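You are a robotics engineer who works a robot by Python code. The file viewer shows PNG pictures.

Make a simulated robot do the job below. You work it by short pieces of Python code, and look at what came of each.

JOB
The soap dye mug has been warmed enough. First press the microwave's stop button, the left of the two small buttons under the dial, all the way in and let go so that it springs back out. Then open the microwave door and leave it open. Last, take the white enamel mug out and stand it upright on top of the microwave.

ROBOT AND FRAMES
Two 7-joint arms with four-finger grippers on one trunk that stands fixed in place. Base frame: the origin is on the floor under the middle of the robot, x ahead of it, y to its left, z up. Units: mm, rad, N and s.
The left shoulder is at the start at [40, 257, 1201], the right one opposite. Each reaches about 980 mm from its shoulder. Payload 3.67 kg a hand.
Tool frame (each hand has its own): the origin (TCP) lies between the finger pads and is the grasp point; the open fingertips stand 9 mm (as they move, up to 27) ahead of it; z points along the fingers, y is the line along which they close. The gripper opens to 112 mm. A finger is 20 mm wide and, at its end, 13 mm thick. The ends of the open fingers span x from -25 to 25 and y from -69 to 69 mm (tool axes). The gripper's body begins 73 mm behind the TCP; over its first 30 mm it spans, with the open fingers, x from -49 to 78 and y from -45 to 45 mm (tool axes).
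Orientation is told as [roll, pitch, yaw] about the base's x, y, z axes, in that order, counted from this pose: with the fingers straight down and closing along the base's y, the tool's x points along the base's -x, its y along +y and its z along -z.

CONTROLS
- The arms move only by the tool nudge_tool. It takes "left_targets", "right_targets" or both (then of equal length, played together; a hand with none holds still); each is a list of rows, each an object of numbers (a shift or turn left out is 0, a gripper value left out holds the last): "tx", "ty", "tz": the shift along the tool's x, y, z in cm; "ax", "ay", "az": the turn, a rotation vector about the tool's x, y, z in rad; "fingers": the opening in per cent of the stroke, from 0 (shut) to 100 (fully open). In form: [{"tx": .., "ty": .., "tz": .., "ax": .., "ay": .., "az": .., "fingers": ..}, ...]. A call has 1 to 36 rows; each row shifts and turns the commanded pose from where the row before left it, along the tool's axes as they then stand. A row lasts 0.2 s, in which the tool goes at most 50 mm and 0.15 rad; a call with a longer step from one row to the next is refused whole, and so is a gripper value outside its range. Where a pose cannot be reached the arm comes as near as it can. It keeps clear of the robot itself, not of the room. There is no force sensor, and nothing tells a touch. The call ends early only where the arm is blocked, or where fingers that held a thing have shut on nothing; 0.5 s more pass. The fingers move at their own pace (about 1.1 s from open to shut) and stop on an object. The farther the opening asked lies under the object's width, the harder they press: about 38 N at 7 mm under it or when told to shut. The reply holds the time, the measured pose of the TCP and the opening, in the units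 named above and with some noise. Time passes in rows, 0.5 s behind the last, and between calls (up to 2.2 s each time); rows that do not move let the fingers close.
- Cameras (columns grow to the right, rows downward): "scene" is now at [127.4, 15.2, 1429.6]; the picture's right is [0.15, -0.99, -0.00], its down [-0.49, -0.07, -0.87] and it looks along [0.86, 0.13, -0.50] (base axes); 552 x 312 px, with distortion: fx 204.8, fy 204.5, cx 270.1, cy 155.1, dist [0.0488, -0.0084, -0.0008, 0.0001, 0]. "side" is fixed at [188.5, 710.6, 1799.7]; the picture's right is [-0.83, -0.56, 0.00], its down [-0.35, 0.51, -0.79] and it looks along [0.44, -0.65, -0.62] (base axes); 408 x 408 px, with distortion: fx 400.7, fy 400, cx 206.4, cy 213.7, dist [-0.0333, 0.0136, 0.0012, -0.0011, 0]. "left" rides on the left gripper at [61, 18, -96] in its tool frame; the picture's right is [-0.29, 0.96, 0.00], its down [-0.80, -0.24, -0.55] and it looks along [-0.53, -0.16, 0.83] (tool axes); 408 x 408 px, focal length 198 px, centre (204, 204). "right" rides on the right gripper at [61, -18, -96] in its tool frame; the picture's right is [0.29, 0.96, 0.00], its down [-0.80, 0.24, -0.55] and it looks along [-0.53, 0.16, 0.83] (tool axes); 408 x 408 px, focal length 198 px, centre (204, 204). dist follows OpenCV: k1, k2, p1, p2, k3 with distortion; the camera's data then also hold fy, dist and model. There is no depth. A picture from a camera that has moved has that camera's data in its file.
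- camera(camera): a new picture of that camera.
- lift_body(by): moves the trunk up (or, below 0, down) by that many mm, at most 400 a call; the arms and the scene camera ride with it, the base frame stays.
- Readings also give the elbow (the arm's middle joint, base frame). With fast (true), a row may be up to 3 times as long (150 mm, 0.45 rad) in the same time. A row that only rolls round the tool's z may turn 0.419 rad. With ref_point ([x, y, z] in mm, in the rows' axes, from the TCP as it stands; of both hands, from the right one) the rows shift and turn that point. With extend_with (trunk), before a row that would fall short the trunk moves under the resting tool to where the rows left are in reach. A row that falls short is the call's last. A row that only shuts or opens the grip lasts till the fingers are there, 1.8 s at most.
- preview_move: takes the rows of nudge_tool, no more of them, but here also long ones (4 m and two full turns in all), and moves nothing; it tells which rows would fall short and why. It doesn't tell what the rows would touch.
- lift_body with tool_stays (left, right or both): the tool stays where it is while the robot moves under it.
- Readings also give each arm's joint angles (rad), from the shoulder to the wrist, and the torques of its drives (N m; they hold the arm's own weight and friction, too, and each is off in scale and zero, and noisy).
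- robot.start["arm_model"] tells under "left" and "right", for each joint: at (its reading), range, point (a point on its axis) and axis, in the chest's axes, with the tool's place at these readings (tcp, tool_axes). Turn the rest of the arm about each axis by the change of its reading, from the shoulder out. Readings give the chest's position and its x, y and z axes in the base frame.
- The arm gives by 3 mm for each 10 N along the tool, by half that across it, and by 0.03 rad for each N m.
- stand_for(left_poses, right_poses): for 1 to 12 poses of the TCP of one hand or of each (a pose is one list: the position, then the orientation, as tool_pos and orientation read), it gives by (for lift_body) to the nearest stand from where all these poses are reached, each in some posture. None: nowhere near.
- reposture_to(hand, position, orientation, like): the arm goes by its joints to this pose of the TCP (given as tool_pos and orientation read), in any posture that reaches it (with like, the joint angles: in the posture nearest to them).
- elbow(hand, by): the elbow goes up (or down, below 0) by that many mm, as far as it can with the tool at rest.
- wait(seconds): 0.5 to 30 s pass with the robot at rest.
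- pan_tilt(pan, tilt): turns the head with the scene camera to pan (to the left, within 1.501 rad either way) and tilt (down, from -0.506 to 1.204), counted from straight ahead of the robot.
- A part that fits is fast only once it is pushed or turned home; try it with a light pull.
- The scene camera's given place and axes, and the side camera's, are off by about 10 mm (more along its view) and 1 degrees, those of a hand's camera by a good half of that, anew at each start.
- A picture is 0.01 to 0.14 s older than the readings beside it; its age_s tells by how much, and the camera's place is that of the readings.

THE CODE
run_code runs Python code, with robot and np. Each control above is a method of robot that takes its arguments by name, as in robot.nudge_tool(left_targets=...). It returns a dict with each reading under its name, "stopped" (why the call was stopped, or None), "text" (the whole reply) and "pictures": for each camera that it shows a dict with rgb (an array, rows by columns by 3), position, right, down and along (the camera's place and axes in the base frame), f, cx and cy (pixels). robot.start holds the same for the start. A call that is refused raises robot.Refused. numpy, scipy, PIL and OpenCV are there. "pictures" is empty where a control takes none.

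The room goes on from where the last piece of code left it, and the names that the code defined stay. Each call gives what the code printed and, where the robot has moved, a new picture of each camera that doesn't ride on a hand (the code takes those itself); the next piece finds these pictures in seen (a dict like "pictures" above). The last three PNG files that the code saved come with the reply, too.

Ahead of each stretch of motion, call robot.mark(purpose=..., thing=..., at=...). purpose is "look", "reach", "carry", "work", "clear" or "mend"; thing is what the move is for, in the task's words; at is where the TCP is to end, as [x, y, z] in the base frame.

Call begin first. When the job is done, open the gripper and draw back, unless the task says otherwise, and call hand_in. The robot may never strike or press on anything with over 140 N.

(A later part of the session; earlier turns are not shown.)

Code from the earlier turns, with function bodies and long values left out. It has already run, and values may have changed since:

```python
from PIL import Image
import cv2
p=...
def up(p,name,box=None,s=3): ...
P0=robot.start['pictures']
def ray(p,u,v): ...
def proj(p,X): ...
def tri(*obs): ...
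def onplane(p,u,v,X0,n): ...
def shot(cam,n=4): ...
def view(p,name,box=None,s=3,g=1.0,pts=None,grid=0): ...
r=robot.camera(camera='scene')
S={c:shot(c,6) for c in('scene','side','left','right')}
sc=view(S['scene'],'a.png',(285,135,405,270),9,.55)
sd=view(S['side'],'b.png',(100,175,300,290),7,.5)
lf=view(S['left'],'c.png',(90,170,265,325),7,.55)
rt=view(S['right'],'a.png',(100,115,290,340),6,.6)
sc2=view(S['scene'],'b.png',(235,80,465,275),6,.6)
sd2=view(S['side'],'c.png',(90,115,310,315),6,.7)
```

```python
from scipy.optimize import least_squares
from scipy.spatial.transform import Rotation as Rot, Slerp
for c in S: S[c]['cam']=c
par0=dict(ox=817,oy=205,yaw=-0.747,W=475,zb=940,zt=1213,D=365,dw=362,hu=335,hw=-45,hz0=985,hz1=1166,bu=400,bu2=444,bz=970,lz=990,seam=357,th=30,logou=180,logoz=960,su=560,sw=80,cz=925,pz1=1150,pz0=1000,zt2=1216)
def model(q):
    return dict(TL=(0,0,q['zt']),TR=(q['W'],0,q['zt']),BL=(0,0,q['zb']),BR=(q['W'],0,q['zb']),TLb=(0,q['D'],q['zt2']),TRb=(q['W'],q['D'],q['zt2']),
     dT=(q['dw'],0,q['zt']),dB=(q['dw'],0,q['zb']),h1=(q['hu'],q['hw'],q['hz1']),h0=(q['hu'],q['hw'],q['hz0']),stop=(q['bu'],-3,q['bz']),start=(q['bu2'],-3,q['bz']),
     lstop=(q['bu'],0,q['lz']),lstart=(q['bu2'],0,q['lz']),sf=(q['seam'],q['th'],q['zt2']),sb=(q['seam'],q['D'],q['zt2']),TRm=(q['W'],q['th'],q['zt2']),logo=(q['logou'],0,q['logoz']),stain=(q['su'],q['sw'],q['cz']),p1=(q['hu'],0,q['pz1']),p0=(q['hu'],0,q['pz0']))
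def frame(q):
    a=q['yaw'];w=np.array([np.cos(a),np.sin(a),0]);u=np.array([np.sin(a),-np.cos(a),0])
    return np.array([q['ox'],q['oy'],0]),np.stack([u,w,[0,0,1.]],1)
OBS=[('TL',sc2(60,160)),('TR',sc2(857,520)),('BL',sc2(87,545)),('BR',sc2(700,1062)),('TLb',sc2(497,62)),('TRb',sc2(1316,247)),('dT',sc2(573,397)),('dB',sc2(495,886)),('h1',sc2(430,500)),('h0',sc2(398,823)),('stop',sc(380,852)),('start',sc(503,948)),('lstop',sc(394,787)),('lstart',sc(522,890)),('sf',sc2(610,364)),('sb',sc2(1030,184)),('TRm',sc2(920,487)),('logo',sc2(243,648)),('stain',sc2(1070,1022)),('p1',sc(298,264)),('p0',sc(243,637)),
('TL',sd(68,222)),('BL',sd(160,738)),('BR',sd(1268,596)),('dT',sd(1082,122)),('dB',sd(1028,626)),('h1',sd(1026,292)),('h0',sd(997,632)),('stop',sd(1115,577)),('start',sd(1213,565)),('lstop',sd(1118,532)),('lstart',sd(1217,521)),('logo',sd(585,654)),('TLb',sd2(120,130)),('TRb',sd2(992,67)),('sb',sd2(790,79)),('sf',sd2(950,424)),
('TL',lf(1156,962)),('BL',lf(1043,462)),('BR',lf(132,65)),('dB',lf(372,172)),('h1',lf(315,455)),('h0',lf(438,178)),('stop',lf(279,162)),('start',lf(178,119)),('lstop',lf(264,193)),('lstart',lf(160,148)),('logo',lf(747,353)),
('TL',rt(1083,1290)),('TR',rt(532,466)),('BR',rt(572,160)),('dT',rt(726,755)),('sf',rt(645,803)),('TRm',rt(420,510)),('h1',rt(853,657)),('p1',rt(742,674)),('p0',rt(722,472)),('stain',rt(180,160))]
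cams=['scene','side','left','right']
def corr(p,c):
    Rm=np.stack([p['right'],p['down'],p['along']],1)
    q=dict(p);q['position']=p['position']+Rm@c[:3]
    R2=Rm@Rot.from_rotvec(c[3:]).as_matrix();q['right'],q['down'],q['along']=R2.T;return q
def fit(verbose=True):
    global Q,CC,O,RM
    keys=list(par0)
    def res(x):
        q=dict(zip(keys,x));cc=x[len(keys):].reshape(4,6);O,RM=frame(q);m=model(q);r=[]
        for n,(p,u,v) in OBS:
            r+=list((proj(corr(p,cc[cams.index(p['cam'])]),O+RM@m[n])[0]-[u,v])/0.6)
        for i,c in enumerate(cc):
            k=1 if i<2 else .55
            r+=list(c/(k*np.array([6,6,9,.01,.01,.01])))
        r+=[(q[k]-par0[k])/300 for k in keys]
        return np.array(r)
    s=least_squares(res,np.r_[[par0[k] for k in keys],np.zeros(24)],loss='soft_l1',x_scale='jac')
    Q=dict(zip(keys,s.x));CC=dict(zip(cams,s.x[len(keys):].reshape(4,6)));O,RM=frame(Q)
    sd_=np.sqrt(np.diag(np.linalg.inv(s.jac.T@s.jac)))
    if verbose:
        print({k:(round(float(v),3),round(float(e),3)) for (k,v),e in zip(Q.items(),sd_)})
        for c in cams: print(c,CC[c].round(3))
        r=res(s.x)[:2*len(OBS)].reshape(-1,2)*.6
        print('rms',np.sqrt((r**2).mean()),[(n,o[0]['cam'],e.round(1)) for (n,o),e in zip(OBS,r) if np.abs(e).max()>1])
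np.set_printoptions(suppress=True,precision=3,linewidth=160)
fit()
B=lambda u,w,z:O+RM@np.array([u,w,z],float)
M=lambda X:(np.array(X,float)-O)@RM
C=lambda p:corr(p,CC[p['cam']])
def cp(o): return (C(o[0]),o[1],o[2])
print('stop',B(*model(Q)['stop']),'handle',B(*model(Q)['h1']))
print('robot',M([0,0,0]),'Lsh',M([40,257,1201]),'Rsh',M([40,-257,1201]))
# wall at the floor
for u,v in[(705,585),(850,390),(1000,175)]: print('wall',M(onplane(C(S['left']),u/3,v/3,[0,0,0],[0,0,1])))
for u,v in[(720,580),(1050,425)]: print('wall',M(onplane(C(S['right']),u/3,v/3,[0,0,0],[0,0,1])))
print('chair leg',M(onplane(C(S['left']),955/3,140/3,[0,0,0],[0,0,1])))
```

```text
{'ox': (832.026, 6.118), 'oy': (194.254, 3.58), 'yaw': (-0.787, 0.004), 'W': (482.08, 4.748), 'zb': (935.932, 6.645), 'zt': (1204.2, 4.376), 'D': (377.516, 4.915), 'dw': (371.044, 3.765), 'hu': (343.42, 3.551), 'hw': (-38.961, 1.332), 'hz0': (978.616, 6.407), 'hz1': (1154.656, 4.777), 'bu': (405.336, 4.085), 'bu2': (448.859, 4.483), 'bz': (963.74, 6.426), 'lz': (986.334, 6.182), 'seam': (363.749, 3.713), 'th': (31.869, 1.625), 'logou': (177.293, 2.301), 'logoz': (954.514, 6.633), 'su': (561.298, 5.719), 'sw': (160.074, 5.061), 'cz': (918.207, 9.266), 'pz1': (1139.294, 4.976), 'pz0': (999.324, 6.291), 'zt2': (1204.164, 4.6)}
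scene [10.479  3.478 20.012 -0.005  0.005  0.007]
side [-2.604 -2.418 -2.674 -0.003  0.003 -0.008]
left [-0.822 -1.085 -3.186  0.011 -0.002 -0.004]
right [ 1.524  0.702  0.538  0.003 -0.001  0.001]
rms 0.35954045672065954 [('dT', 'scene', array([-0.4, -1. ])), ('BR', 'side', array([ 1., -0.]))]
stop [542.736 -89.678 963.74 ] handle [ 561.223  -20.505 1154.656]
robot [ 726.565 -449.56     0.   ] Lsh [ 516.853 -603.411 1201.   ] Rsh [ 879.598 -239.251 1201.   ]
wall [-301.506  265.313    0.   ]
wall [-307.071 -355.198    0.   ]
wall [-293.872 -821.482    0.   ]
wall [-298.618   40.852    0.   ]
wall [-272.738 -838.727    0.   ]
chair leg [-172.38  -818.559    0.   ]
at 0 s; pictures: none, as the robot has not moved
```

```python
AM=robot.start['arm_model']
R0=np.diag([-1.,1,-1])
def o2R(o): return Rot.from_euler('xyz',o).as_matrix()@R0
def R2o(R): return Rot.from_matrix(R@R0.T).as_euler('xyz')
last=robot.start
def fk(q,hand='left',st=None):
    st=st or last;m=AM[hand];R=np.eye(3);t=np.zeros(3);pts=[]
    for i in range(7):
        a=np.array(m['axis'][i]);a=a/np.linalg.norm(a);p=np.array(m['point'][i]);pts.append(R@p+t)
        Ri=Rot.from_rotvec(a*(q[i]-m['at'][i])).as_matrix();t=t+R@(p-Ri@p);R=R@Ri
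    Rc=np.array(st['chest axes']).T;pc=np.array(st['chest position'])
    return pc+Rc@(R@m['tcp']+t),Rc@R@np.array(m['tool_axes']).T,np.array(pts)@Rc.T+pc
print(fk(last['left_joint angles']))
def toolR(phi,pitch,camup=True):
    # phi deg from the microwave's inward normal toward its right; pitch deg down
    f,p=np.radians([phi,pitch]);z=RM@np.array([np.sin(f)*np.cos(p),np.cos(f)*np.cos(p),-np.sin(p)])
    x=np.array([0,0,1.])-z*z[2];x/=np.linalg.norm(x)
    if not camup:x=-x
    return np.stack([x,np.cross(z,x),z],1)
def rows_from(poses,p0,R0_):
    rows=[];p,R=np.array(p0,float),R0_
    for it in poses:
        P,Rn=it[0],it[1]
        d=R.T@(P-p)/10;a=Rot.from_matrix(R.T@Rn).as_rotvec()
        r=dict(zip(['tx','ty','tz','ax','ay','az'],map(float,np.r_[d,a])))
        if len(it)>2 and it[2] is not None:r['fingers']=float(it[2])
        rows.append(r);p,R=P,Rn
    return rows
def line(p0,Ra,p1,Rb,n):
    rv=Rot.from_matrix(Ra.T@Rb).as_rotvec()
    return [(p0+(p1-p0)*s,Ra@Rot.from_rotvec(rv*s).as_matrix()) for s in np.arange(1,n+1)/n]
p0=np.array(last['left_tool_pos']);Ra=o2R(last['left_orientation'])
for cu in(True,False):
    Rb=toolR(0,25,cu);p1=B(405,-110,990)
    print(cu,p1,R2o(Rb),np.linalg.norm(Rot.from_matrix(Ra.T@Rb).as_rotvec()))
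    r=robot.preview_move(left_targets=rows_from(line(p0,Ra,p1,Rb,24),p0,Ra));print(r)
S2=shot('side',25);S3=shot('left',25);S4=shot('scene',25)
def enh(p,name,box,s,lo=2,hi=98):
    a=p['rgb'][box[1]:box[3],box[0]:box[2]];l,h=np.percentile(a,[lo,hi]);q=dict(p);q['rgb']=((p['rgb']-l)/(h-l)).clip(0,1)*255
    return view(q,name,box,s)
e1=enh(S2,'a.png',(130,205,235,265),10,1,97);e2=enh(S3,'b.png',(140,215,225,285),10,1,85)
```

```text
(array([ 380.277,  192.63 , 1386.656]), array([[-1.   , -0.002,  0.003],
       [-0.002,  1.   ,  0.   ],
       [-0.003,  0.   , -1.   ]]), array([[  40.004,  181.3  , 1199.86 ],
       [  40.004,  256.7  , 1199.852],
       [  51.587,  321.792, 1282.02 ],
       [ 101.502,  454.08 , 1485.955],
       [ 195.457,  381.566, 1543.349],
       [ 379.626,  192.622, 1608.161],
       [ 379.815,  192.649, 1553.16 ]]))
True [467.461 -13.634 990.   ] [0.    1.134 2.354] 2.4803308888477877
{'stopped': None, 'text': 'every row is in reach', 'every row is in reach': '', 'pictures': {}}
False [467.461 -13.634 990.   ] [ 0.    -1.134 -0.787] 1.357338109661947
{'stopped': None, 'text': 'left hand would fall short: row 23, 24 (row 23: joint 1, 5 at its end (1 is at the shoulder); short by 13.0 mm and 0.035 rad; another posture of the arm reaches the last pose; with extend_with the robot looks for a place from which the rows are in reach)', 'left hand would fall short': 'row 23, 24 (row 23: joint 1, 5 at its end (1 is at the shoulder); short by 13.0 mm and 0.035 rad; another posture of the arm reaches the last pose; with extend_with the robot looks for a place from which the rows are in reach)', 'pictures': {}}
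at 0 s; pictures: scene, side, a.png, b.png
```

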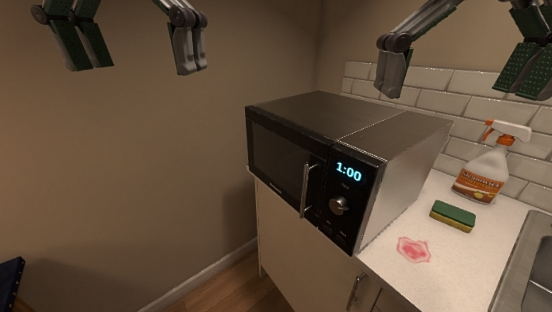

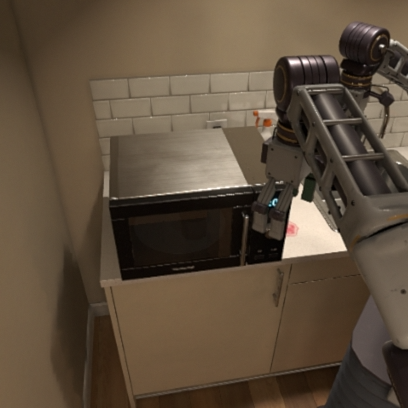

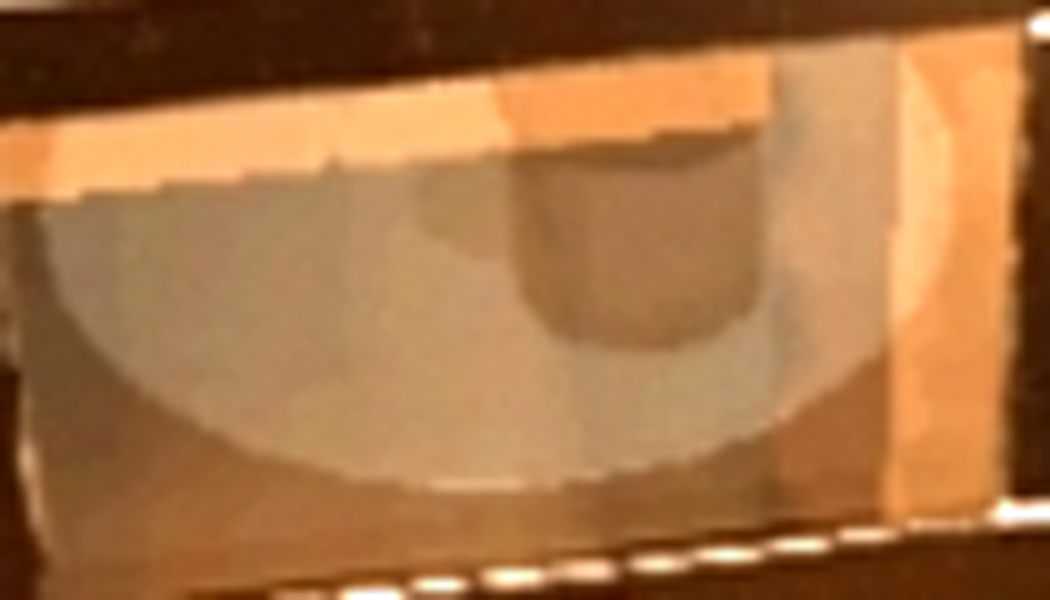

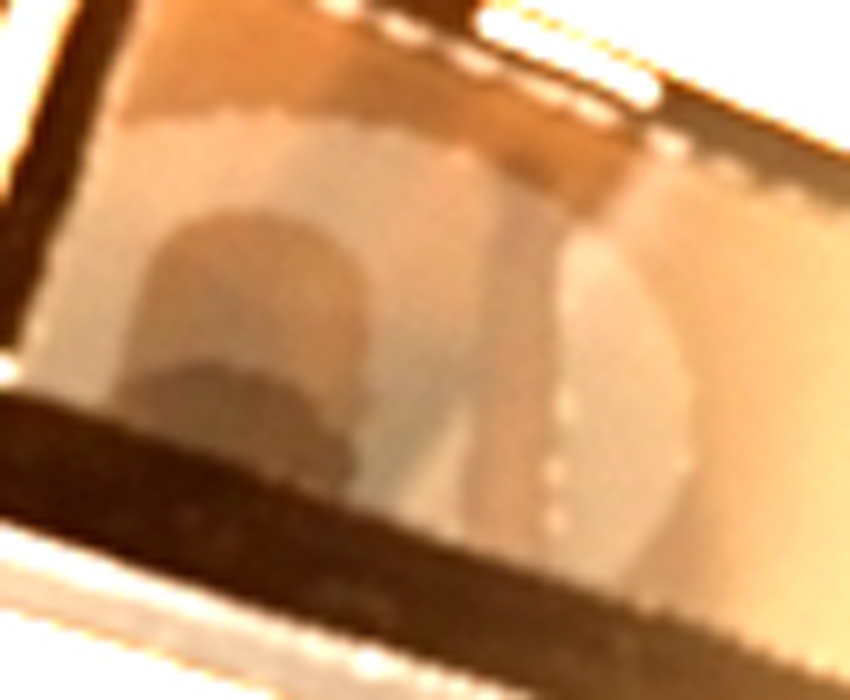

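```python
def ik(P,R,q0,hand='left',st=None,w=.5):
    lo,hi=np.array(AM[hand]['range']).T;q0=np.clip(q0,lo+1e-3,hi-1e-3)
    def f(q):
        p,Rq,_=fk(q,hand,st);return np.r_[p-P,300*Rot.from_matrix(R.T@Rq).as_rotvec(),w*(q-q0)]
    s=least_squares(f,q0,bounds=(lo,hi));return s.x,np.linalg.norm(s.fun[:6])
def sim(poses,q,st=None,every=4):
    for i,it in enumerate(poses):
        q,e=ik(it[0],it[1],q,st=st)
        if i%every==every-1 or i==len(poses)-1:
            pts=fk(q,st=st)[2];print(i,'tcp',M(it[0]).round(),'q',q.round(2),'e',round(e,1),'elb',M(pts[3]).round(),'wr',M(pts[5]).round())
    return q
for e,x,y in[(e1,650,350),(e2,255,212)]: print(M(onplane(*cp(e(x,y)),[0,0,975],[0,0,1])))
print('mug front bottom',M(tri(cp(e1(650,350)),cp(e2(270,214)))[0]),'rim',M(tri(cp(e1(650,172)),cp(e2(245,366)))[0]))
q=np.array(last['left_joint angles'])
keys=[(B(405,-110,990),toolR(0,25)),(B(405,-35,955),toolR(0,25)),(B(390,-130,1040),toolR(-20,15)),(B(343,-39,1070),toolR(-20,0)),(B(250,-270,1070),toolR(0,0)),(B(0,-320,1070),toolR(30,0)),(B(280,-200,1030),toolR(-15,15)),(B(235,170,1020),toolR(-15,15)),(B(280,-90,1040),toolR(-15,15)),(B(280,-90,1290),toolR(-15,15)),(B(235,130,1260),toolR(-15,15))]
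p,R=p0,Ra
for P,Rn in keys:
    q=sim(line(p,R,P,Rn,16),q,every=8);p,R=P,Rn
```

```text
Traceback (most recent call last):
  File "code7", line 13, in <module>
    for e,x,y in[(e1,650,350),(e2,255,212)]: print(M(onplane(*cp(e(x,y)),[0,0,975],[0,0,1])))
                                                              ~~^^^^^^^^
  File "code5", line 47, in cp
    def cp(o): return (C(o[0]),o[1],o[2])
                       ~^^^^^^
  File "code5", line 46, in <lambda>
    C=lambda p:corr(p,CC[p['cam']])
                         ~^^^^^^^
KeyError: 'cam'
at 0 s; pictures: none, as the robot has not moved
```

```python
_shot=shot
def shot(cam,n=4):
    p=_shot(cam,n);p['cam']=cam;return p
def cp(o,cam=None): return (corr(o[0],CC[cam or o[0]['cam']]),o[1],o[2])
for e,x,y,c in[(e1,650,350,'side'),(e2,255,212,'left')]: print(M(onplane(*cp(e(x,y),c),[0,0,975],[0,0,1])))
print('mug front bottom',M(tri(cp(e1(650,350),'side'),cp(e2(270,214),'left'))[0]),'rim',M(tri(cp(e1(650,172),'side'),cp(e2(245,366),'left'))[0]))
q=np.array(last['left_joint angles'])
keys=[(B(405,-110,990),toolR(0,25)),(B(405,-35,955),toolR(0,25)),(B(390,-130,1040),toolR(-20,15)),(B(343,-39,1070),toolR(-20,0)),(B(250,-270,1070),toolR(0,0)),(B(0,-320,1070),toolR(30,0)),(B(280,-200,1030),toolR(-15,15)),(B(235,170,1020),toolR(-15,15)),(B(280,-90,1040),toolR(-15,15)),(B(280,-90,1290),toolR(-15,15)),(B(235,130,1260),toolR(-15,15))]
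p,R=p0,Ra
for P,Rn in keys:
    q=sim(line(p,R,P,Rn,16),q,every=8);p,R=P,Rn
```

```text
[226.833  94.711 975.   ]
[247.029  96.708 975.   ]
mug front bottom [233.429 131.572 938.6  ] rim [ 232.316  121.812 1021.1  ]
7 tcp [ 362. -212. 1188.] q [-0.22  2.34  0.54  2.2  -0.31  0.8  -1.52] e 0.0 elb [ 288. -715. 1444.] wr [ 279. -323. 1361.]
15 tcp [ 405. -110.  990.] q [-1.04  2.52  0.72  2.4  -0.13 -0.74 -1.06] e 0.0 elb [ 194. -546. 1330.] wr [ 405. -311. 1084.]
7 tcp [405. -73. 972.] q [-1.15  2.57  0.8   2.29 -0.11 -0.71 -1.11] e 3.8 elb [ 190. -520. 1304.] wr [ 402. -275. 1069.]
15 tcp [405. -35. 955.] q [-1.15  2.57  0.81  2.22 -0.1  -0.61 -1.11] e 35.4 elb [ 190. -520. 1304.] wr [ 381. -256. 1072.]
7 tcp [398. -82. 998.] q [-1.15  2.57  0.83  2.37 -0.06 -0.97 -1.08] e 7.0 elb [ 191. -520. 1305.] wr [ 428. -291. 1078.]
15 tcp [ 390. -130. 1040.] q [-1.15  2.52  0.87  2.51 -0.02 -1.28 -1.09] e 1.3 elb [ 187. -534. 1303.] wr [ 463. -330. 1097.]
7 tcp [ 366.  -84. 1055.] q [-1.15  2.57  0.86  2.39 -0.14 -1.24 -1.01] e 3.9 elb [ 191. -520. 1306.] wr [ 438. -293. 1087.]
15 tcp [ 343.  -39. 1070.] q [-1.15  2.57  0.85  2.27 -0.27 -1.17 -0.94] e 21.3 elb [ 191. -520. 1306.] wr [ 403. -261. 1085.]
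7 tcp [ 297. -155. 1070.] q [-0.98  2.16  0.54  2.44 -0.74 -0.91 -0.81] e 0.0 elb [ 183. -669. 1293.] wr [ 335. -373. 1070.]
15 tcp [ 250. -270. 1070.] q [-1.15  1.34  0.75  2.45 -2.26 -0.19  0.3 ] e 0.0 elb [ 302. -880. 1155.] wr [ 250. -492. 1070.]
7 tcp [ 125. -295. 1070.] q [-1.15  1.55  0.81  1.93 -2.86 -0.75  1.06] e 12.7 elb [ 251. -835. 1186.] wr [  67. -503. 1058.]
15 tcp [   0. -320. 1070.] q [-1.01  2.09  0.32  1.25 -2.51 -1.48  1.  ] e 0.0 elb [ 184. -695. 1271.] wr [-111. -512. 1070.]
7 tcp [ 140. -260. 1050.] q [-0.28  1.8  -0.14  2.07 -2.49 -0.52  0.81] e 0.0 elb [ 238. -810. 1263.] wr [ 111. -478. 1079.]
15 tcp [ 280. -200. 1030.] q [-1.1   1.87  0.69  2.51 -0.31 -0.67 -1.32] e 6.4 elb [ 198. -751. 1233.] wr [ 330. -403. 1084.]
7 tcp [ 258.  -15. 1025.] q [-1.15  2.53  0.82  2.05 -0.16 -0.75 -0.98] e 0.0 elb [ 187. -532. 1302.] wr [ 313. -222. 1082.]
15 tcp [ 235.  170. 1020.] q [-1.15  2.57  0.93  1.79  0.01 -0.4  -1.11] e 137.2 elb [ 192. -519. 1308.] wr [ 250. -158. 1142.]
7 tcp [ 258.   40. 1030.] q [-1.15  2.57  0.87  1.95 -0.08 -0.64 -1.02] e 29.5 elb [ 191. -519. 1306.] wr [ 299. -190. 1105.]
15 tcp [ 280.  -90. 1040.] q [-1.06  2.35  0.75  2.29 -0.18 -0.81 -1.05] e 0.0 elb [ 181. -601. 1308.] wr [ 335. -297. 1097.]
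7 tcp [ 280.  -90. 1165.] q [-0.69  2.33  0.75  2.33  0.21 -0.65 -1.18] e 0.0 elb [ 219. -644. 1384.] wr [ 335. -297. 1222.]
15 tcp [ 280.  -90. 1290.] q [-0.3   2.43  0.67  2.25  0.66 -0.43 -1.32] e 0.0 elb [ 291. -679. 1460.] wr [ 335. -297. 1347.]
7 tcp [ 257.   20. 1275.] q [-0.71  2.57  0.94  1.93  0.69 -0.49 -1.48] e 0.0 elb [ 245. -571. 1422.] wr [ 313. -187. 1332.]
15 tcp [ 235.  130. 1260.] q [-1.15  2.57  1.33  1.68  0.76 -0.52 -1.91] e 46.5 elb [ 196. -517. 1320.] wr [ 273. -123. 1313.]
at 0 s; pictures: none, as the robot has not moved
```

```python
rng=np.random.default_rng(0)
lo,hi=np.array(AM['left']['range']).T
def family(P,R,n=40):
    out=[]
    for i in range(n):
        q,e=ik(P,R,rng.uniform(lo,hi),w=.05)
        if e<.5: out.append(q)
    out.sort(key=lambda q:(q[1]>1.57,q[5]>0,q[0]))
    for q in out: print(q.round(2),'elb',M(fk(q)[2][3]).round(),'margin',np.minimum(q-lo,hi-q).min().round(2))
for k in(0,7):
    print(k);family(*keys[k])
print(robot.stand_for(left_poses=[list(map(float,np.r_[P,R2o(R)])) for P,R in keys]))
```

```text
0
[-0.19 -0.14 -0.37  2.4   0.32 -1.26  2.66] elb [ 585. -586.  854.] margin 0.11
[-0.04  0.2  -0.47  2.4   0.38 -1.14  3.  ] elb [ 466. -632.  852.] margin 0.0
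[-0.04  0.2  -0.47  2.4   0.38 -1.14  3.  ] elb [ 466. -632.  852.] margin 0.0
[ 0.28  0.64 -0.73  2.4   0.39 -0.96 -2.78] elb [ 307. -665.  923.] margin 0.11
[ 0.91  0.92 -1.31  2.4   0.28 -0.8  -2.21] elb [ 197. -652. 1060.] margin 0.11
[ 0.02  0.3  -0.51  2.4  -2.75  1.1  -0.03] elb [ 429. -643.  860.] margin 0.11
[ 0.14  0.48 -0.6   2.4  -2.74  1.03  0.16] elb [ 365. -657.  886.] margin 0.11
[ 0.35  0.69 -0.79  2.4  -2.76  0.94  0.44] elb [ 287. -666.  939.] margin 0.1
[ 0.72  0.88 -1.13  2.4  -2.82  0.84  0.79] elb [ 216. -659. 1024.] margin 0.04
[ 0.86  0.91 -1.27  2.4  -2.85  0.81  0.9 ] elb [ 201. -654. 1052.] margin 0.01
[ 0.92  0.92 -1.32  2.4  -2.86  0.8   0.94] elb [ 196. -652. 1062.] margin 0.0
[ 0.92  0.92 -1.32  2.4  -2.86  0.8   0.94] elb [ 196. -652. 1062.] margin 0.0
[-1.15  2.43  0.82  2.4  -0.07 -0.73 -1.23] elb [ 179. -566. 1294.] margin 0.0
[-1.15  2.43  0.82  2.4  -0.07 -0.73 -1.23] elb [ 179. -566. 1294.] margin 0.0
[-0.99  2.57  0.68  2.4  -0.16 -0.74 -0.98] elb [ 203. -536. 1346.] margin 0.0
[-0.99  2.57  0.68  2.4  -0.16 -0.74 -0.98] elb [ 203. -536. 1346.] margin 0.0
7
[ 0.55 -0.4  -0.16  1.37  0.14 -0.74  2.75] elb [ 478. -364.  943.] margin 0.0
[ 0.55 -0.4  -0.16  1.37  0.14 -0.74  2.75] elb [ 478. -364.  943.] margin 0.0
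[ 0.55 -0.4  -0.16  1.37  0.14 -0.74  2.75] elb [ 478. -364.  943.] margin 0.0
[ 0.55 -0.4  -0.16  1.37  0.14 -0.74  2.75] elb [ 478. -364.  943.] margin 0.0
[ 0.55 -0.4  -0.16  1.37  0.14 -0.74  2.75] elb [ 478. -364.  943.] margin 0.0
[ 0.59 -0.26 -0.31  1.37  0.17 -0.72  2.94] elb [ 437. -382.  937.] margin 0.06
[ 0.6  -0.22 -0.35  1.37  0.18 -0.71  3.  ] elb [ 424. -387.  937.] margin 0.0
[ 0.6  -0.22 -0.35  1.37  0.18 -0.71  3.  ] elb [ 424. -387.  937.] margin 0.0
[ 1.07  0.28 -1.18  1.37  0.21 -0.58 -2.26] elb [ 248. -434. 1046.] margin 0.69
[ 1.29  0.33 -1.47  1.37  0.16 -0.54 -1.92] elb [ 224. -431. 1107.] margin 0.74
[ 1.57  0.31 -1.87  1.37  0.08 -0.51 -1.44] elb [ 219. -415. 1190.] margin 0.7
[ 1.58  0.3  -1.88  1.37  0.07 -0.51 -1.42] elb [ 219. -414. 1193.] margin 0.68
[ 1.75  0.23 -2.13  1.37  0.   -0.51 -1.09] elb [ 235. -396. 1246.] margin 0.44
[ 1.93  0.08 -2.42  1.37 -0.09 -0.52 -0.66] elb [ 274. -368. 1302.] margin 0.15
[ 2.01 -0.03 -2.57  1.37 -0.13 -0.53 -0.43] elb [ 304. -351. 1325.] margin 0.0
solution.py:74: UserWarning: Gimbal lock detected. Setting third angle to zero since it is not possible to uniquely determine all angles.
{'stopped': None, 'text': 'by: 100.0', 'by': 100.0, 'pictures': {}}
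at 0 s; pictures: scene, side
```

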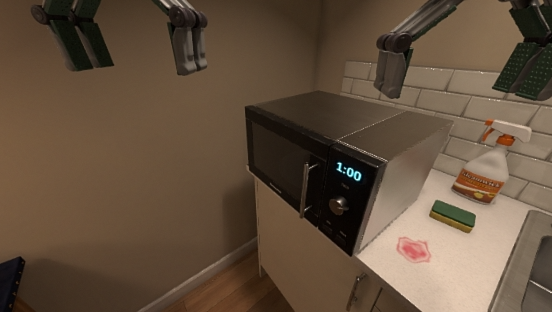

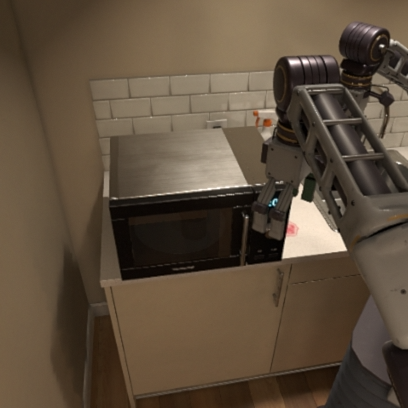

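```python
import warnings;warnings.filterwarnings('ignore')
PA,RA=B(400,-140,1010),toolR(0,22)
qA,e=ik(PA,RA,np.array([1.15,.95,-1.55,2.4,.2,-.75,-2.0]));print(qA,e)
qs=np.array(last['left_joint angles'])
for s in np.linspace(0,1,11):
    p,R,pts=fk(qs+(qA-qs)*s);print(round(s,1),M(p).round(),p.round(),'z',(R[:,2]@RM).round(2),'elb',M(pts[3]).round(),'wr',M(pts[5]).round())
def doorpt(th,hinge=(10,25),h=(343,-39),z=1065):
    t=np.radians(th);d=np.array(h)-hinge;c,s=np.cos(t),np.sin(t)
    return B(hinge[0]+c*d[0]+s*d[1],hinge[1]-s*d[0]+c*d[1],z)
q=sim(line(PA,RA,B(405,-35,955),RA,8),qA)
q=sim(line(B(405,-100,1000),RA,doorpt(0),toolR(-25,0),8),q)
q=sim([(doorpt(t),toolR(-25+t*50/88,0)) for t in np.linspace(0,88,23)],q,every=2)
```

```text
[ 1.146  1.062 -1.531  2.497  0.168 -0.722 -1.986] 0.00020391604630809126
0.0 [ 321. -318. 1387.] [ 380.  193. 1387.] z [-0.  0. -1.] elb [ 334. -700. 1486.] wr [ 322. -318. 1608.]
0.1 [ 276. -319. 1364.] [ 411.  226. 1364.] z [ 0.14  0.27 -0.95] elb [ 327. -753. 1457.] wr [ 246. -379. 1575.]
0.2 [ 235. -316. 1342.] [ 442.  252. 1342.] z [ 0.23  0.53 -0.81] elb [ 317. -797. 1417.] wr [ 184. -434. 1522.]
0.3 [ 201. -307. 1320.] [ 473.  270. 1320.] z [ 0.27  0.75 -0.6 ] elb [ 306. -829. 1370.] wr [ 141. -473. 1454.]
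0.4 [ 175. -291. 1294.] [ 503.  277. 1294.] z [ 0.25  0.9  -0.37] elb [ 291. -847. 1318.] wr [ 120. -489. 1376.]
0.5 [ 161. -266. 1262.] [ 531.  269. 1262.] z [ 0.18  0.97 -0.16] elb [ 274. -850. 1266.] wr [ 121. -481. 1298.]
0.6 [ 165. -232. 1222.] [ 551.  242. 1222.] z [ 0.09  1.   -0.03] elb [ 254. -838. 1218.] wr [ 145. -453. 1229.]
0.7 [ 192. -193. 1175.] [ 560.  195. 1175.] z [0.01 1.   0.  ] elb [ 234. -813. 1177.] wr [ 190. -414. 1175.]
0.8 [ 245. -156. 1124.] [ 548.  132. 1124.] z [-0.03  1.   -0.06] elb [ 214. -776. 1145.] wr [ 253. -377. 1136.]
0.9 [ 319. -135. 1068.] [ 511.   65. 1068.] z [-0.03  0.98 -0.19] elb [ 197. -731. 1126.] wr [ 326. -352. 1110.]
1.0 [ 400. -140. 1010.] [ 450.   11. 1010.] z [-0.    0.93 -0.37] elb [ 182. -681. 1119.] wr [ 400. -345. 1093.]
3 tcp [403. -88. 982.] q [ 1.12  0.89 -1.54  2.34  0.12 -0.73 -1.98] e 0.0 elb [ 181. -626. 1093.] wr [ 403. -293. 1066.]
7 tcp [405. -35. 955.] q [ 1.1   0.74 -1.55  2.16  0.09 -0.71 -1.97] e 0.0 elb [ 189. -576. 1072.] wr [ 405. -240. 1038.]
3 tcp [ 374.  -69. 1032.] q [ 1.03  0.82 -1.44  2.33 -0.17 -0.94 -1.8 ] e 0.0 elb [ 190. -608. 1067.] wr [ 422. -282. 1075.]
7 tcp [ 343.  -39. 1065.] q [ 0.97  0.67 -1.4   2.21 -0.44 -1.13 -1.69] e 0.0 elb [ 205. -566. 1039.] wr [ 437. -240. 1065.]
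1 tcp [ 338.  -62. 1065.] q [ 0.97  0.77 -1.4   2.28 -0.45 -1.07 -1.66] e 0.0 elb [ 199. -598. 1048.] wr [ 423. -266. 1065.]
3 tcp [ 322. -107. 1065.] q [ 0.95  0.97 -1.39  2.39 -0.47 -0.91 -1.59] e 0.0 elb [ 193. -666. 1074.] wr [ 392. -317. 1065.]
5 tcp [ 301. -149. 1065.] q [ 0.92  1.19 -1.36  2.45 -0.54 -0.7  -1.46] e 0.0 elb [ 202. -733. 1108.] wr [ 353. -364. 1065.]
7 tcp [ 274. -188. 1065.] q [ 0.87  1.39 -1.31  2.46 -0.74 -0.49 -1.2 ] e 0.0 elb [ 222. -789. 1146.] wr [ 309. -407. 1065.]
9 tcp [ 242. -223. 1065.] q [ 0.85  1.55 -1.28  2.41 -1.26 -0.33 -0.62] e 0.0 elb [ 244. -827. 1181.] wr [ 259. -443. 1065.]
11 tcp [ 205. -252. 1065.] q [ 0.81  1.64 -1.23  2.32 -2.01 -0.34  0.18] e 0.0 elb [ 260. -845. 1205.] wr [ 205. -474. 1065.]
13 tcp [ 165. -277. 1065.] q [ 0.73  1.68 -1.13  2.18 -2.47 -0.48  0.67] e 0.0 elb [ 265. -850. 1215.] wr [ 147. -498. 1065.]
15 tcp [ 121. -295. 1065.] q [ 0.7   1.65 -1.08  2.01 -2.73 -0.65  0.95] e 0.0 elb [ 260. -845. 1210.] wr [  86. -514. 1065.]
17 tcp [  75. -308. 1065.] q [-0.29  1.61 -0.05  1.8  -2.86 -0.84  1.1 ] e 0.0 elb [ 245. -828. 1201.] wr [  23. -523. 1065.]
19 tcp [  28. -314. 1065.] q [-0.77  1.87  0.25  1.56 -2.59 -1.11  0.97] e 0.0 elb [ 211. -769. 1258.] wr [ -41. -524. 1065.]
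21 tcp [ -19. -313. 1065.] q [-1.01  2.04  0.36  1.28 -2.49 -1.35  0.99] e 0.0 elb [ 186. -709. 1264.] wr [-104. -517. 1065.]
22 tcp [ -42. -310. 1065.] q [-1.14  2.13  0.41  1.11 -2.45 -1.46  1.02] e 0.0 elb [ 176. -676. 1255.] wr [-136. -511. 1065.]
at 0 s; pictures: none, as the robot has not moved
```

```python
def st(r,hand='left'):
    global last
    last=r
    print('stopped',r['stopped'],'clock',r.get('clock'))
    R=o2R(r[hand+'_orientation'])
    print('tcp',r[hand+'_tool_pos'],'M',M(r[hand+'_tool_pos']).round(1),'z',(R[:,2]@RM).round(3),'x',(R[:,0]@RM).round(3),'open',r[hand+'_opening'])
    print('q',r[hand+'_joint angles'],'tau',r[hand+'_joint torques'],'elb',M(r[hand+'_elbow']).round(),'chest',r['chest position'])
L=lambda a:[float(x) for x in a]
PA,RA=B(403,-125,995),toolR(0,22)
qA,e=ik(PA,RA,np.array([.8,.95,-1.2,2.4,.25,-.8,-2.3]));print(qA,e)
path=np.array([M(fk(qs+(qA-qs)*s)[0]) for s in np.linspace(0,1,11)]);print(path.round())
assert path[:,1].max()<-105
robot.mark(purpose='reach',thing="microwave's stop button",at=L(PA))
r=robot.reposture_to(hand='left',position=L(PA),orientation=L(R2o(RA)),like=L(qA));print(r['text']);st(r)
T1={c:shot(c,6) for c in('left','scene','side','right')}
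l1=view(T1['left'],'a.png',None,3,.6)
```

```text
[ 0.752  0.961 -1.19   2.447  0.224 -0.761 -2.245] 0.00017943328544989918
[[ 321. -318. 1387.]
 [ 279. -312. 1361.]
 [ 241. -302. 1338.]
 [ 207. -289. 1316.]
 [ 177. -273. 1290.]
 [ 157. -251. 1255.]
 [ 154. -222. 1210.]
 [ 175. -188. 1156.]
 [ 225. -153. 1099.]
 [ 304. -128. 1044.]
 [ 403. -125.  995.]]
clock: 6.9
left_tool_pos: [458.5, -1.6, 995.2]
left_orientation: [0.003, 1.19, 2.357]
left_opening: 112.0
left_joint angles: [0.757, 0.97, -1.199, 2.456, 0.213, -0.757, -2.234]
left_joint torques: [14.77, 3.82, 9.08, 6.86, -0.79, 0.86, -0.13]
left_elbow: [200.2, 529.4, 1048.3]
right_tool_pos: [402.9, -149.1, 1364.1]
right_orientation: [-0.001, 0.001, 0.0]
right_opening: 112.0
right_joint angles: [2.332, 0.731, -1.494, 1.731, -0.864, 2.011, -1.955]
right_joint torques: [18.17, -2.55, 9.39, -5.18, -0.1, 0.08, 0.03]
right_elbow: [242.9, -467.8, 1398.2]
trunk travel left (down, up): [-322.0, 192.0]
chest position: [4.3, 0.3, 1199.0]
chest axes: [[1.0, 0.0, -0.0036], [0.0, 1.0, -0.0001], [0.0036, 0.0001, 1.0]]
head pan, tilt: [0.147, 0.518]
stopped None clock 6.9
tcp [458.5, -1.6, 995.2] M [ 402.9 -124.8  995.2] z [ 0.     0.928 -0.372] x [-0.001  0.372  0.928] open 112.0
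q [0.757, 0.97, -1.199, 2.456, 0.213, -0.757, -2.234] tau [14.77, 3.82, 9.08, 6.86, -0.79, 0.86, -0.13] elb [ 211. -683. 1048.] chest [4.3, 0.3, 1199.0]
at 7 s; pictures: scene, side, a.png
```

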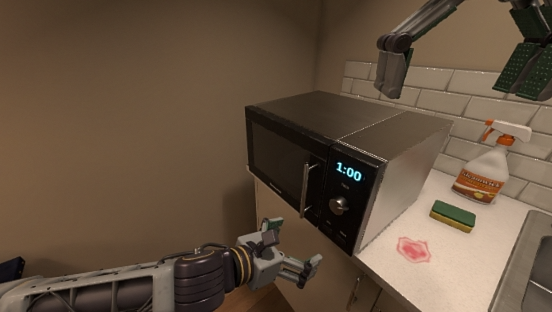

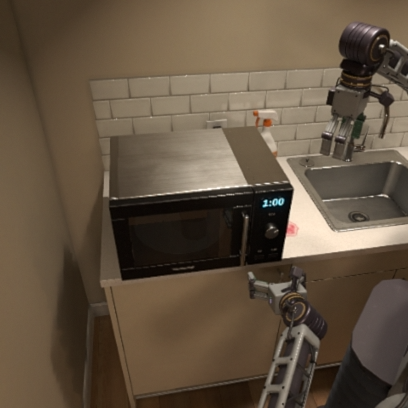

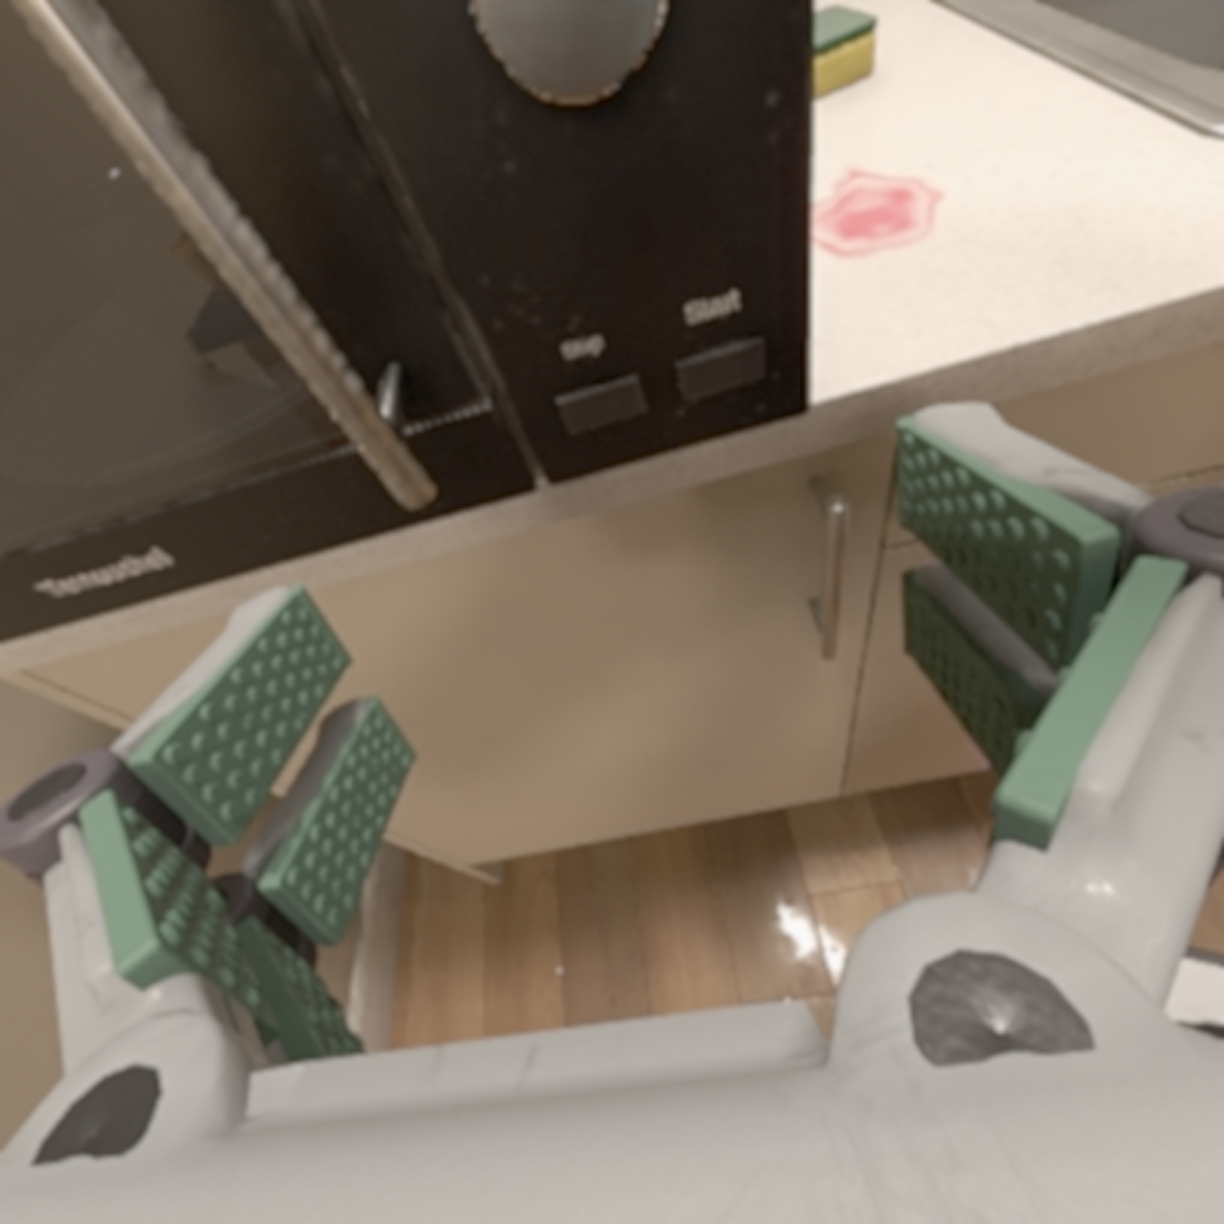

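```python
def toolpose(r=None):
    r=r or last;return np.array(r['left_tool_pos']),o2R(r['left_orientation'])
pT1,RT1=toolpose()
tips=np.array([[x,y,9] for y in(-56,56) for x in(25,5,-5,-25)],float)
print((proj(T1['left'],pT1+tips@RT1.T)*3+1).round());print((proj(C(T1['left']),pT1+tips@RT1.T)*3+1).round())
l1b=view(T1['left'],'a.png',(165,85,285,175),10,.5)
view(C(T1['left']),'b.png',None,3,.6,pts=np.r_[[B(*v) for v in model(Q).values()],pT1+tips@RT1.T])
s1=view(C(T1['scene']),'c.png',(230,200,350,300),10,.6,pts=pT1+tips@RT1.T)
```

```text
[[314. 553.]
 [365. 631.]
 [387. 665.]
 [427. 727.]
 [890. 384.]
 [894. 490.]
 [896. 536.]
 [900. 617.]]
[[327. 565.]
 [375. 641.]
 [397. 674.]
 [435. 734.]
 [887. 405.]
 [892. 507.]
 [894. 551.]
 [897. 629.]]
at 7 s; pictures: a.png, b.png, c.png
```

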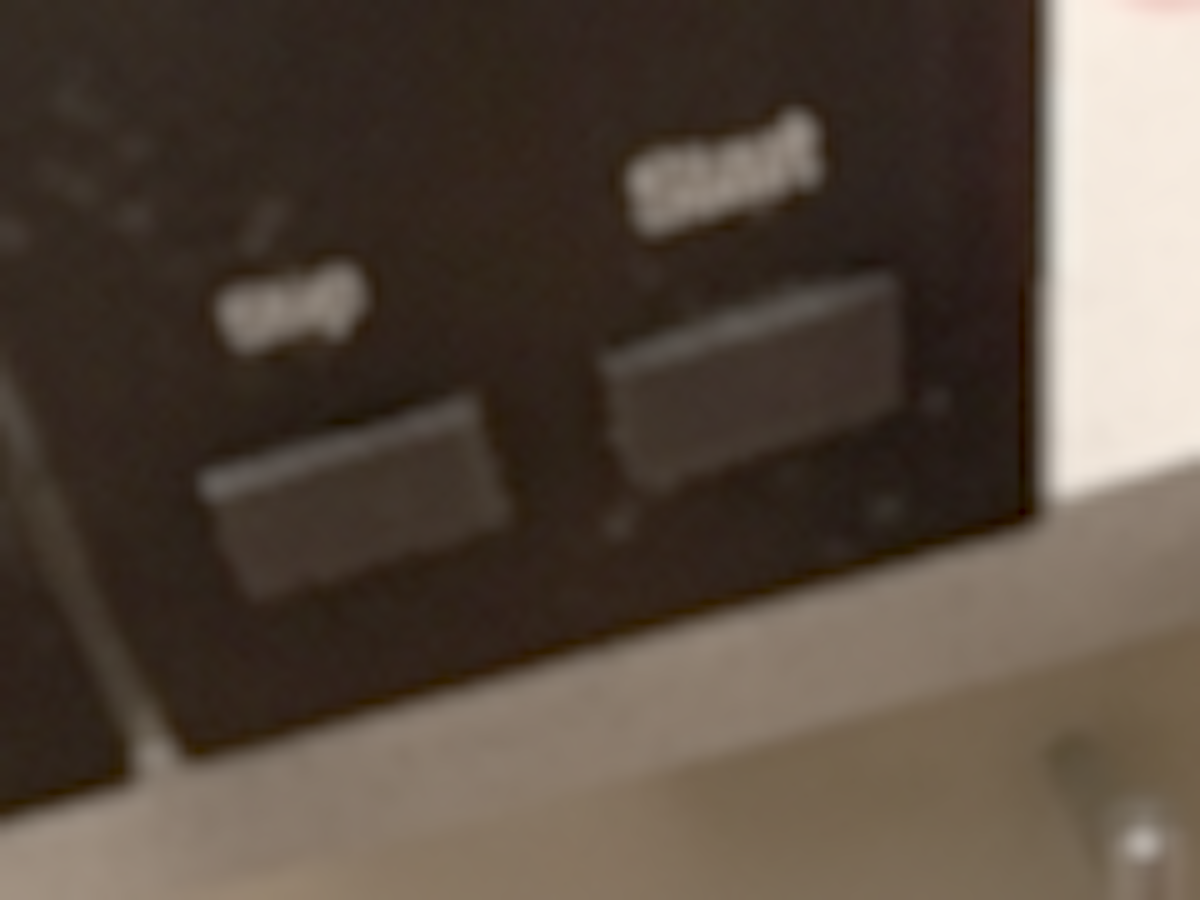

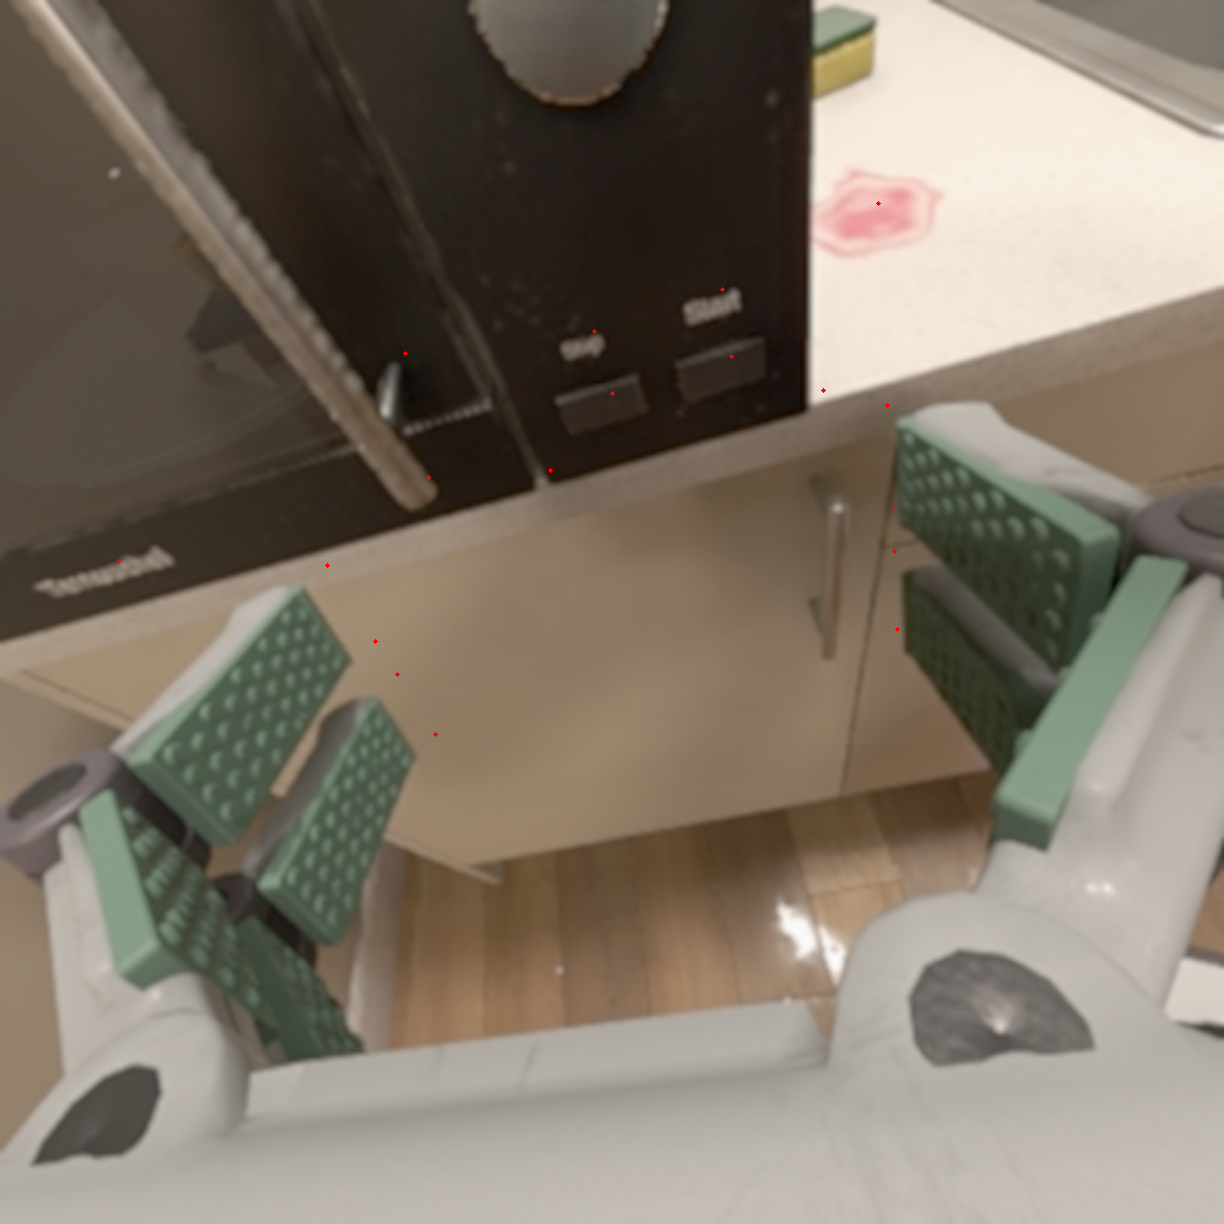

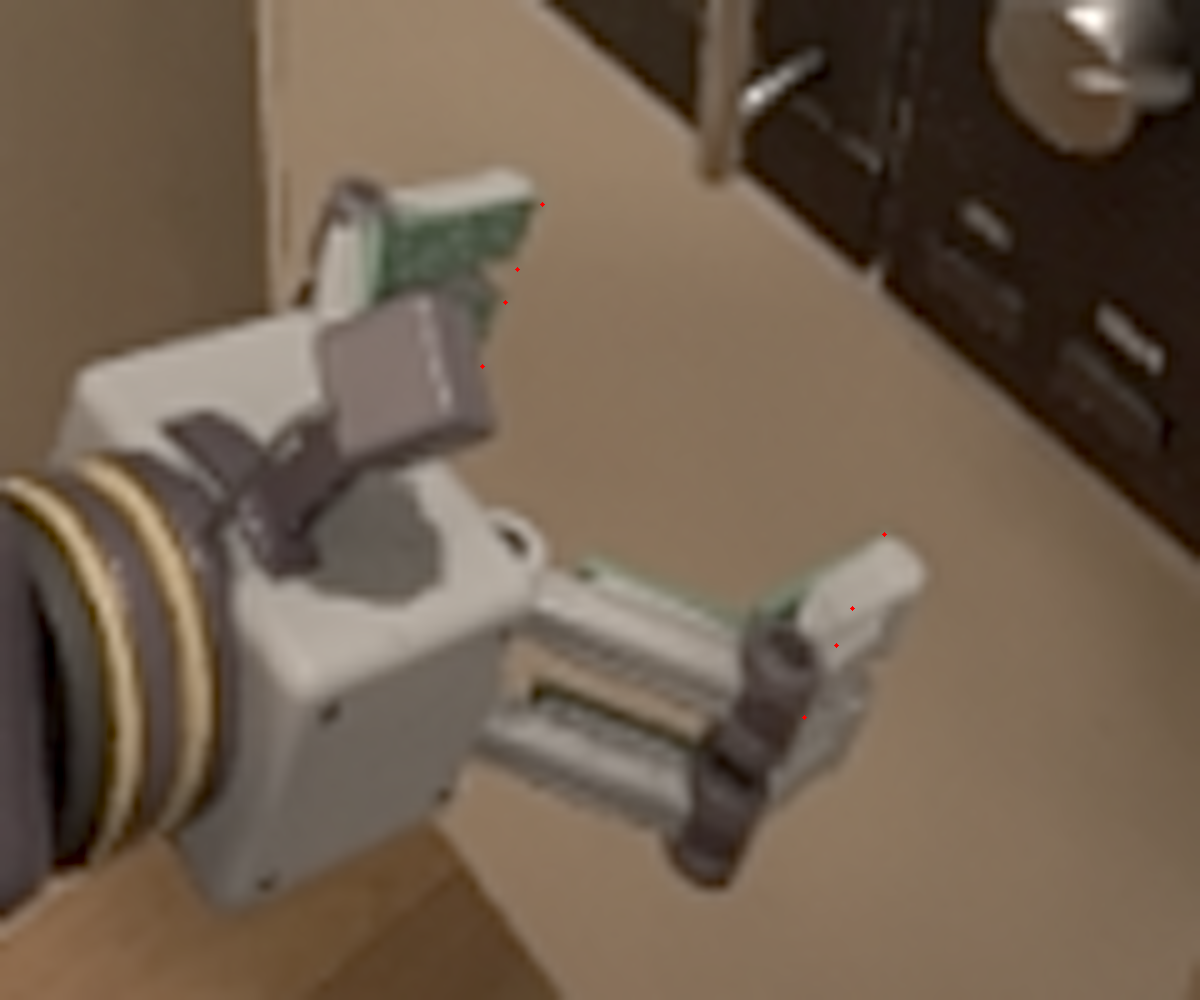

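```python
OBS+=[('stop',l1b(363,508)),('start',l1b(762,387)),('lstop',l1b(292,306)),('lstart',l1b(724,177)),('BR',l1b(1043,520)),('dB',l1b(160,768)),('logo',l1(104,574)),('h0',l1(420,496)),('p0',l1(393,372)),('stain',l1(868,215))]
TOBS=[((pT1,RT1),(x,y),l1(*uv)) for (x,y),uv in zip([(x,y) for y in(-56,56) for x in(25,5,-5,-25)],[(303,587),(353,661),(376,696),(416,757),(896,421),(900,526),(903,571),(905,651)])]
par0['tipz']=7;par0['tipy']=0
def fit(verbose=True):
    global Q,CC,O,RM
    keys=list(par0)
    def res(x):
        q=dict(zip(keys,x));cc=x[len(keys):].reshape(4,6);O,RM=frame(q);m=model(q);r=[]
        for n,(p,u,v) in OBS:
            r+=list((proj(corr(p,cc[cams.index(p['cam'])]),O+RM@m[n])[0]-[u,v])/0.6)
        for (P,R),(x_,y_),(p,u,v) in TOBS:
            r+=list((proj(corr(p,cc[cams.index(p['cam'])]),P+R@[x_,y_+np.sign(y_)*q['tipy'],q['tipz']])[0]-[u,v])/1.)
        for i,c in enumerate(cc):
            k=1 if i<2 else .55
            r+=list(c/(k*np.array([7,7,12,.01,.01,.01])))
        r+=[(q[k]-par0[k])/300 for k in keys]+[(q['tipz']-8)/1.5,q['tipy']/.7]
        return np.array(r)
    s=least_squares(res,np.r_[[par0[k] for k in keys],np.zeros(24)],loss='soft_l1',x_scale='jac')
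    Q=dict(zip(keys,s.x));CC=dict(zip(cams,s.x[len(keys):].reshape(4,6)));O,RM=frame(Q)
    sd_=np.sqrt(np.diag(np.linalg.inv(s.jac.T@s.jac)))
    if verbose:
        print({k:(round(float(v),3),round(float(e),1)) for (k,v),e in zip(Q.items(),sd_)})
        for c in cams: print(c,CC[c].round(3))
        r=res(s.x)[:2*len(OBS)].reshape(-1,2)*.6
        print('rms',np.sqrt((r**2).mean()),[(n,o[0]['cam'],e.round(1)) for (n,o),e in zip(OBS,r) if np.abs(e).max()>1])
        print(res(s.x)[2*len(OBS):2*len(OBS)+2*len(TOBS)].round(1))
fit()
print('stop',B(*model(Q)['stop']),'tcp',M(pT1))
for xy in[(198,470),(205,500),(478,420),(512,520),(252,603),(605,378)]: print(M(onplane(*cp(l1b(*xy)),B(0,-3,0),RM[:,1])))
for xy in[(810,405),(1220,290)]: print('counter edge',M(onplane(*cp(l1(*xy)),B(0,-3,Q['cz']),[0,0,1])))
print('dial bottom',M(onplane(*cp(l1(575,105)),B(0,-22,0),RM[:,1])))
```

```text
{'ox': (833.998, 3.1), 'oy': (197.885, 1.5), 'yaw': (-0.784, 0.0), 'W': (481.922, 2.6), 'zb': (930.775, 2.2), 'zt': (1200.044, 1.7), 'D': (377.189, 4.0), 'dw': (372.035, 2.1), 'hu': (343.934, 2.0), 'hw': (-38.316, 1.0), 'hz0': (973.026, 2.0), 'hz1': (1150.246, 2.2), 'bu': (406.368, 2.3), 'bu2': (450.108, 2.5), 'bz': (960.273, 2.0), 'lz': (982.494, 1.8), 'seam': (364.083, 2.2), 'th': (32.205, 1.6), 'logou': (177.096, 1.6), 'logoz': (950.78, 2.1), 'su': (561.532, 3.2), 'sw': (161.016, 2.6), 'cz': (913.189, 3.1), 'pz1': (1135.321, 2.2), 'pz0': (994.976, 1.8), 'zt2': (1199.95, 1.9), 'tipz': (6.694, 1.7), 'tipy': (0.697, 0.7)}
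scene [10.395  5.438 24.041 -0.006  0.001  0.005]
side [-3.92  -1.016 -2.574 -0.005  0.001 -0.011]
left [ 0.587 -4.707  0.226  0.007  0.001 -0.007]
right [ 2.681  1.241  5.872  0.003  0.    -0.002]
rms 0.38134461306309536 [('TRm', 'scene', array([-1. ,  0.1])), ('TRm', 'right', array([0.8, 1.1]))]
[-0.4 -0.6  0.3  0.4  0.2  0.1  0.4 -0.   0.3 -0.1  0.1 -0.  -0.4  0.1 -0.3 -0.1]
stop [544.904 -87.716 960.273] tcp [ 406.412 -124.99   995.2  ]
[391.6    -3.    970.637]
[391.077  -3.    966.98 ]
[421.222  -3.    966.526]
[422.015  -3.    953.387]
[391.593  -3.    952.702]
[434.938  -3.    966.857]
counter edge [488.837  23.225 913.189]
counter edge [645.942  21.507 913.189]
dial bottom [ 423.687  -22.    1049.05 ]
at 7 s; pictures: none, as the robot has not moved
```

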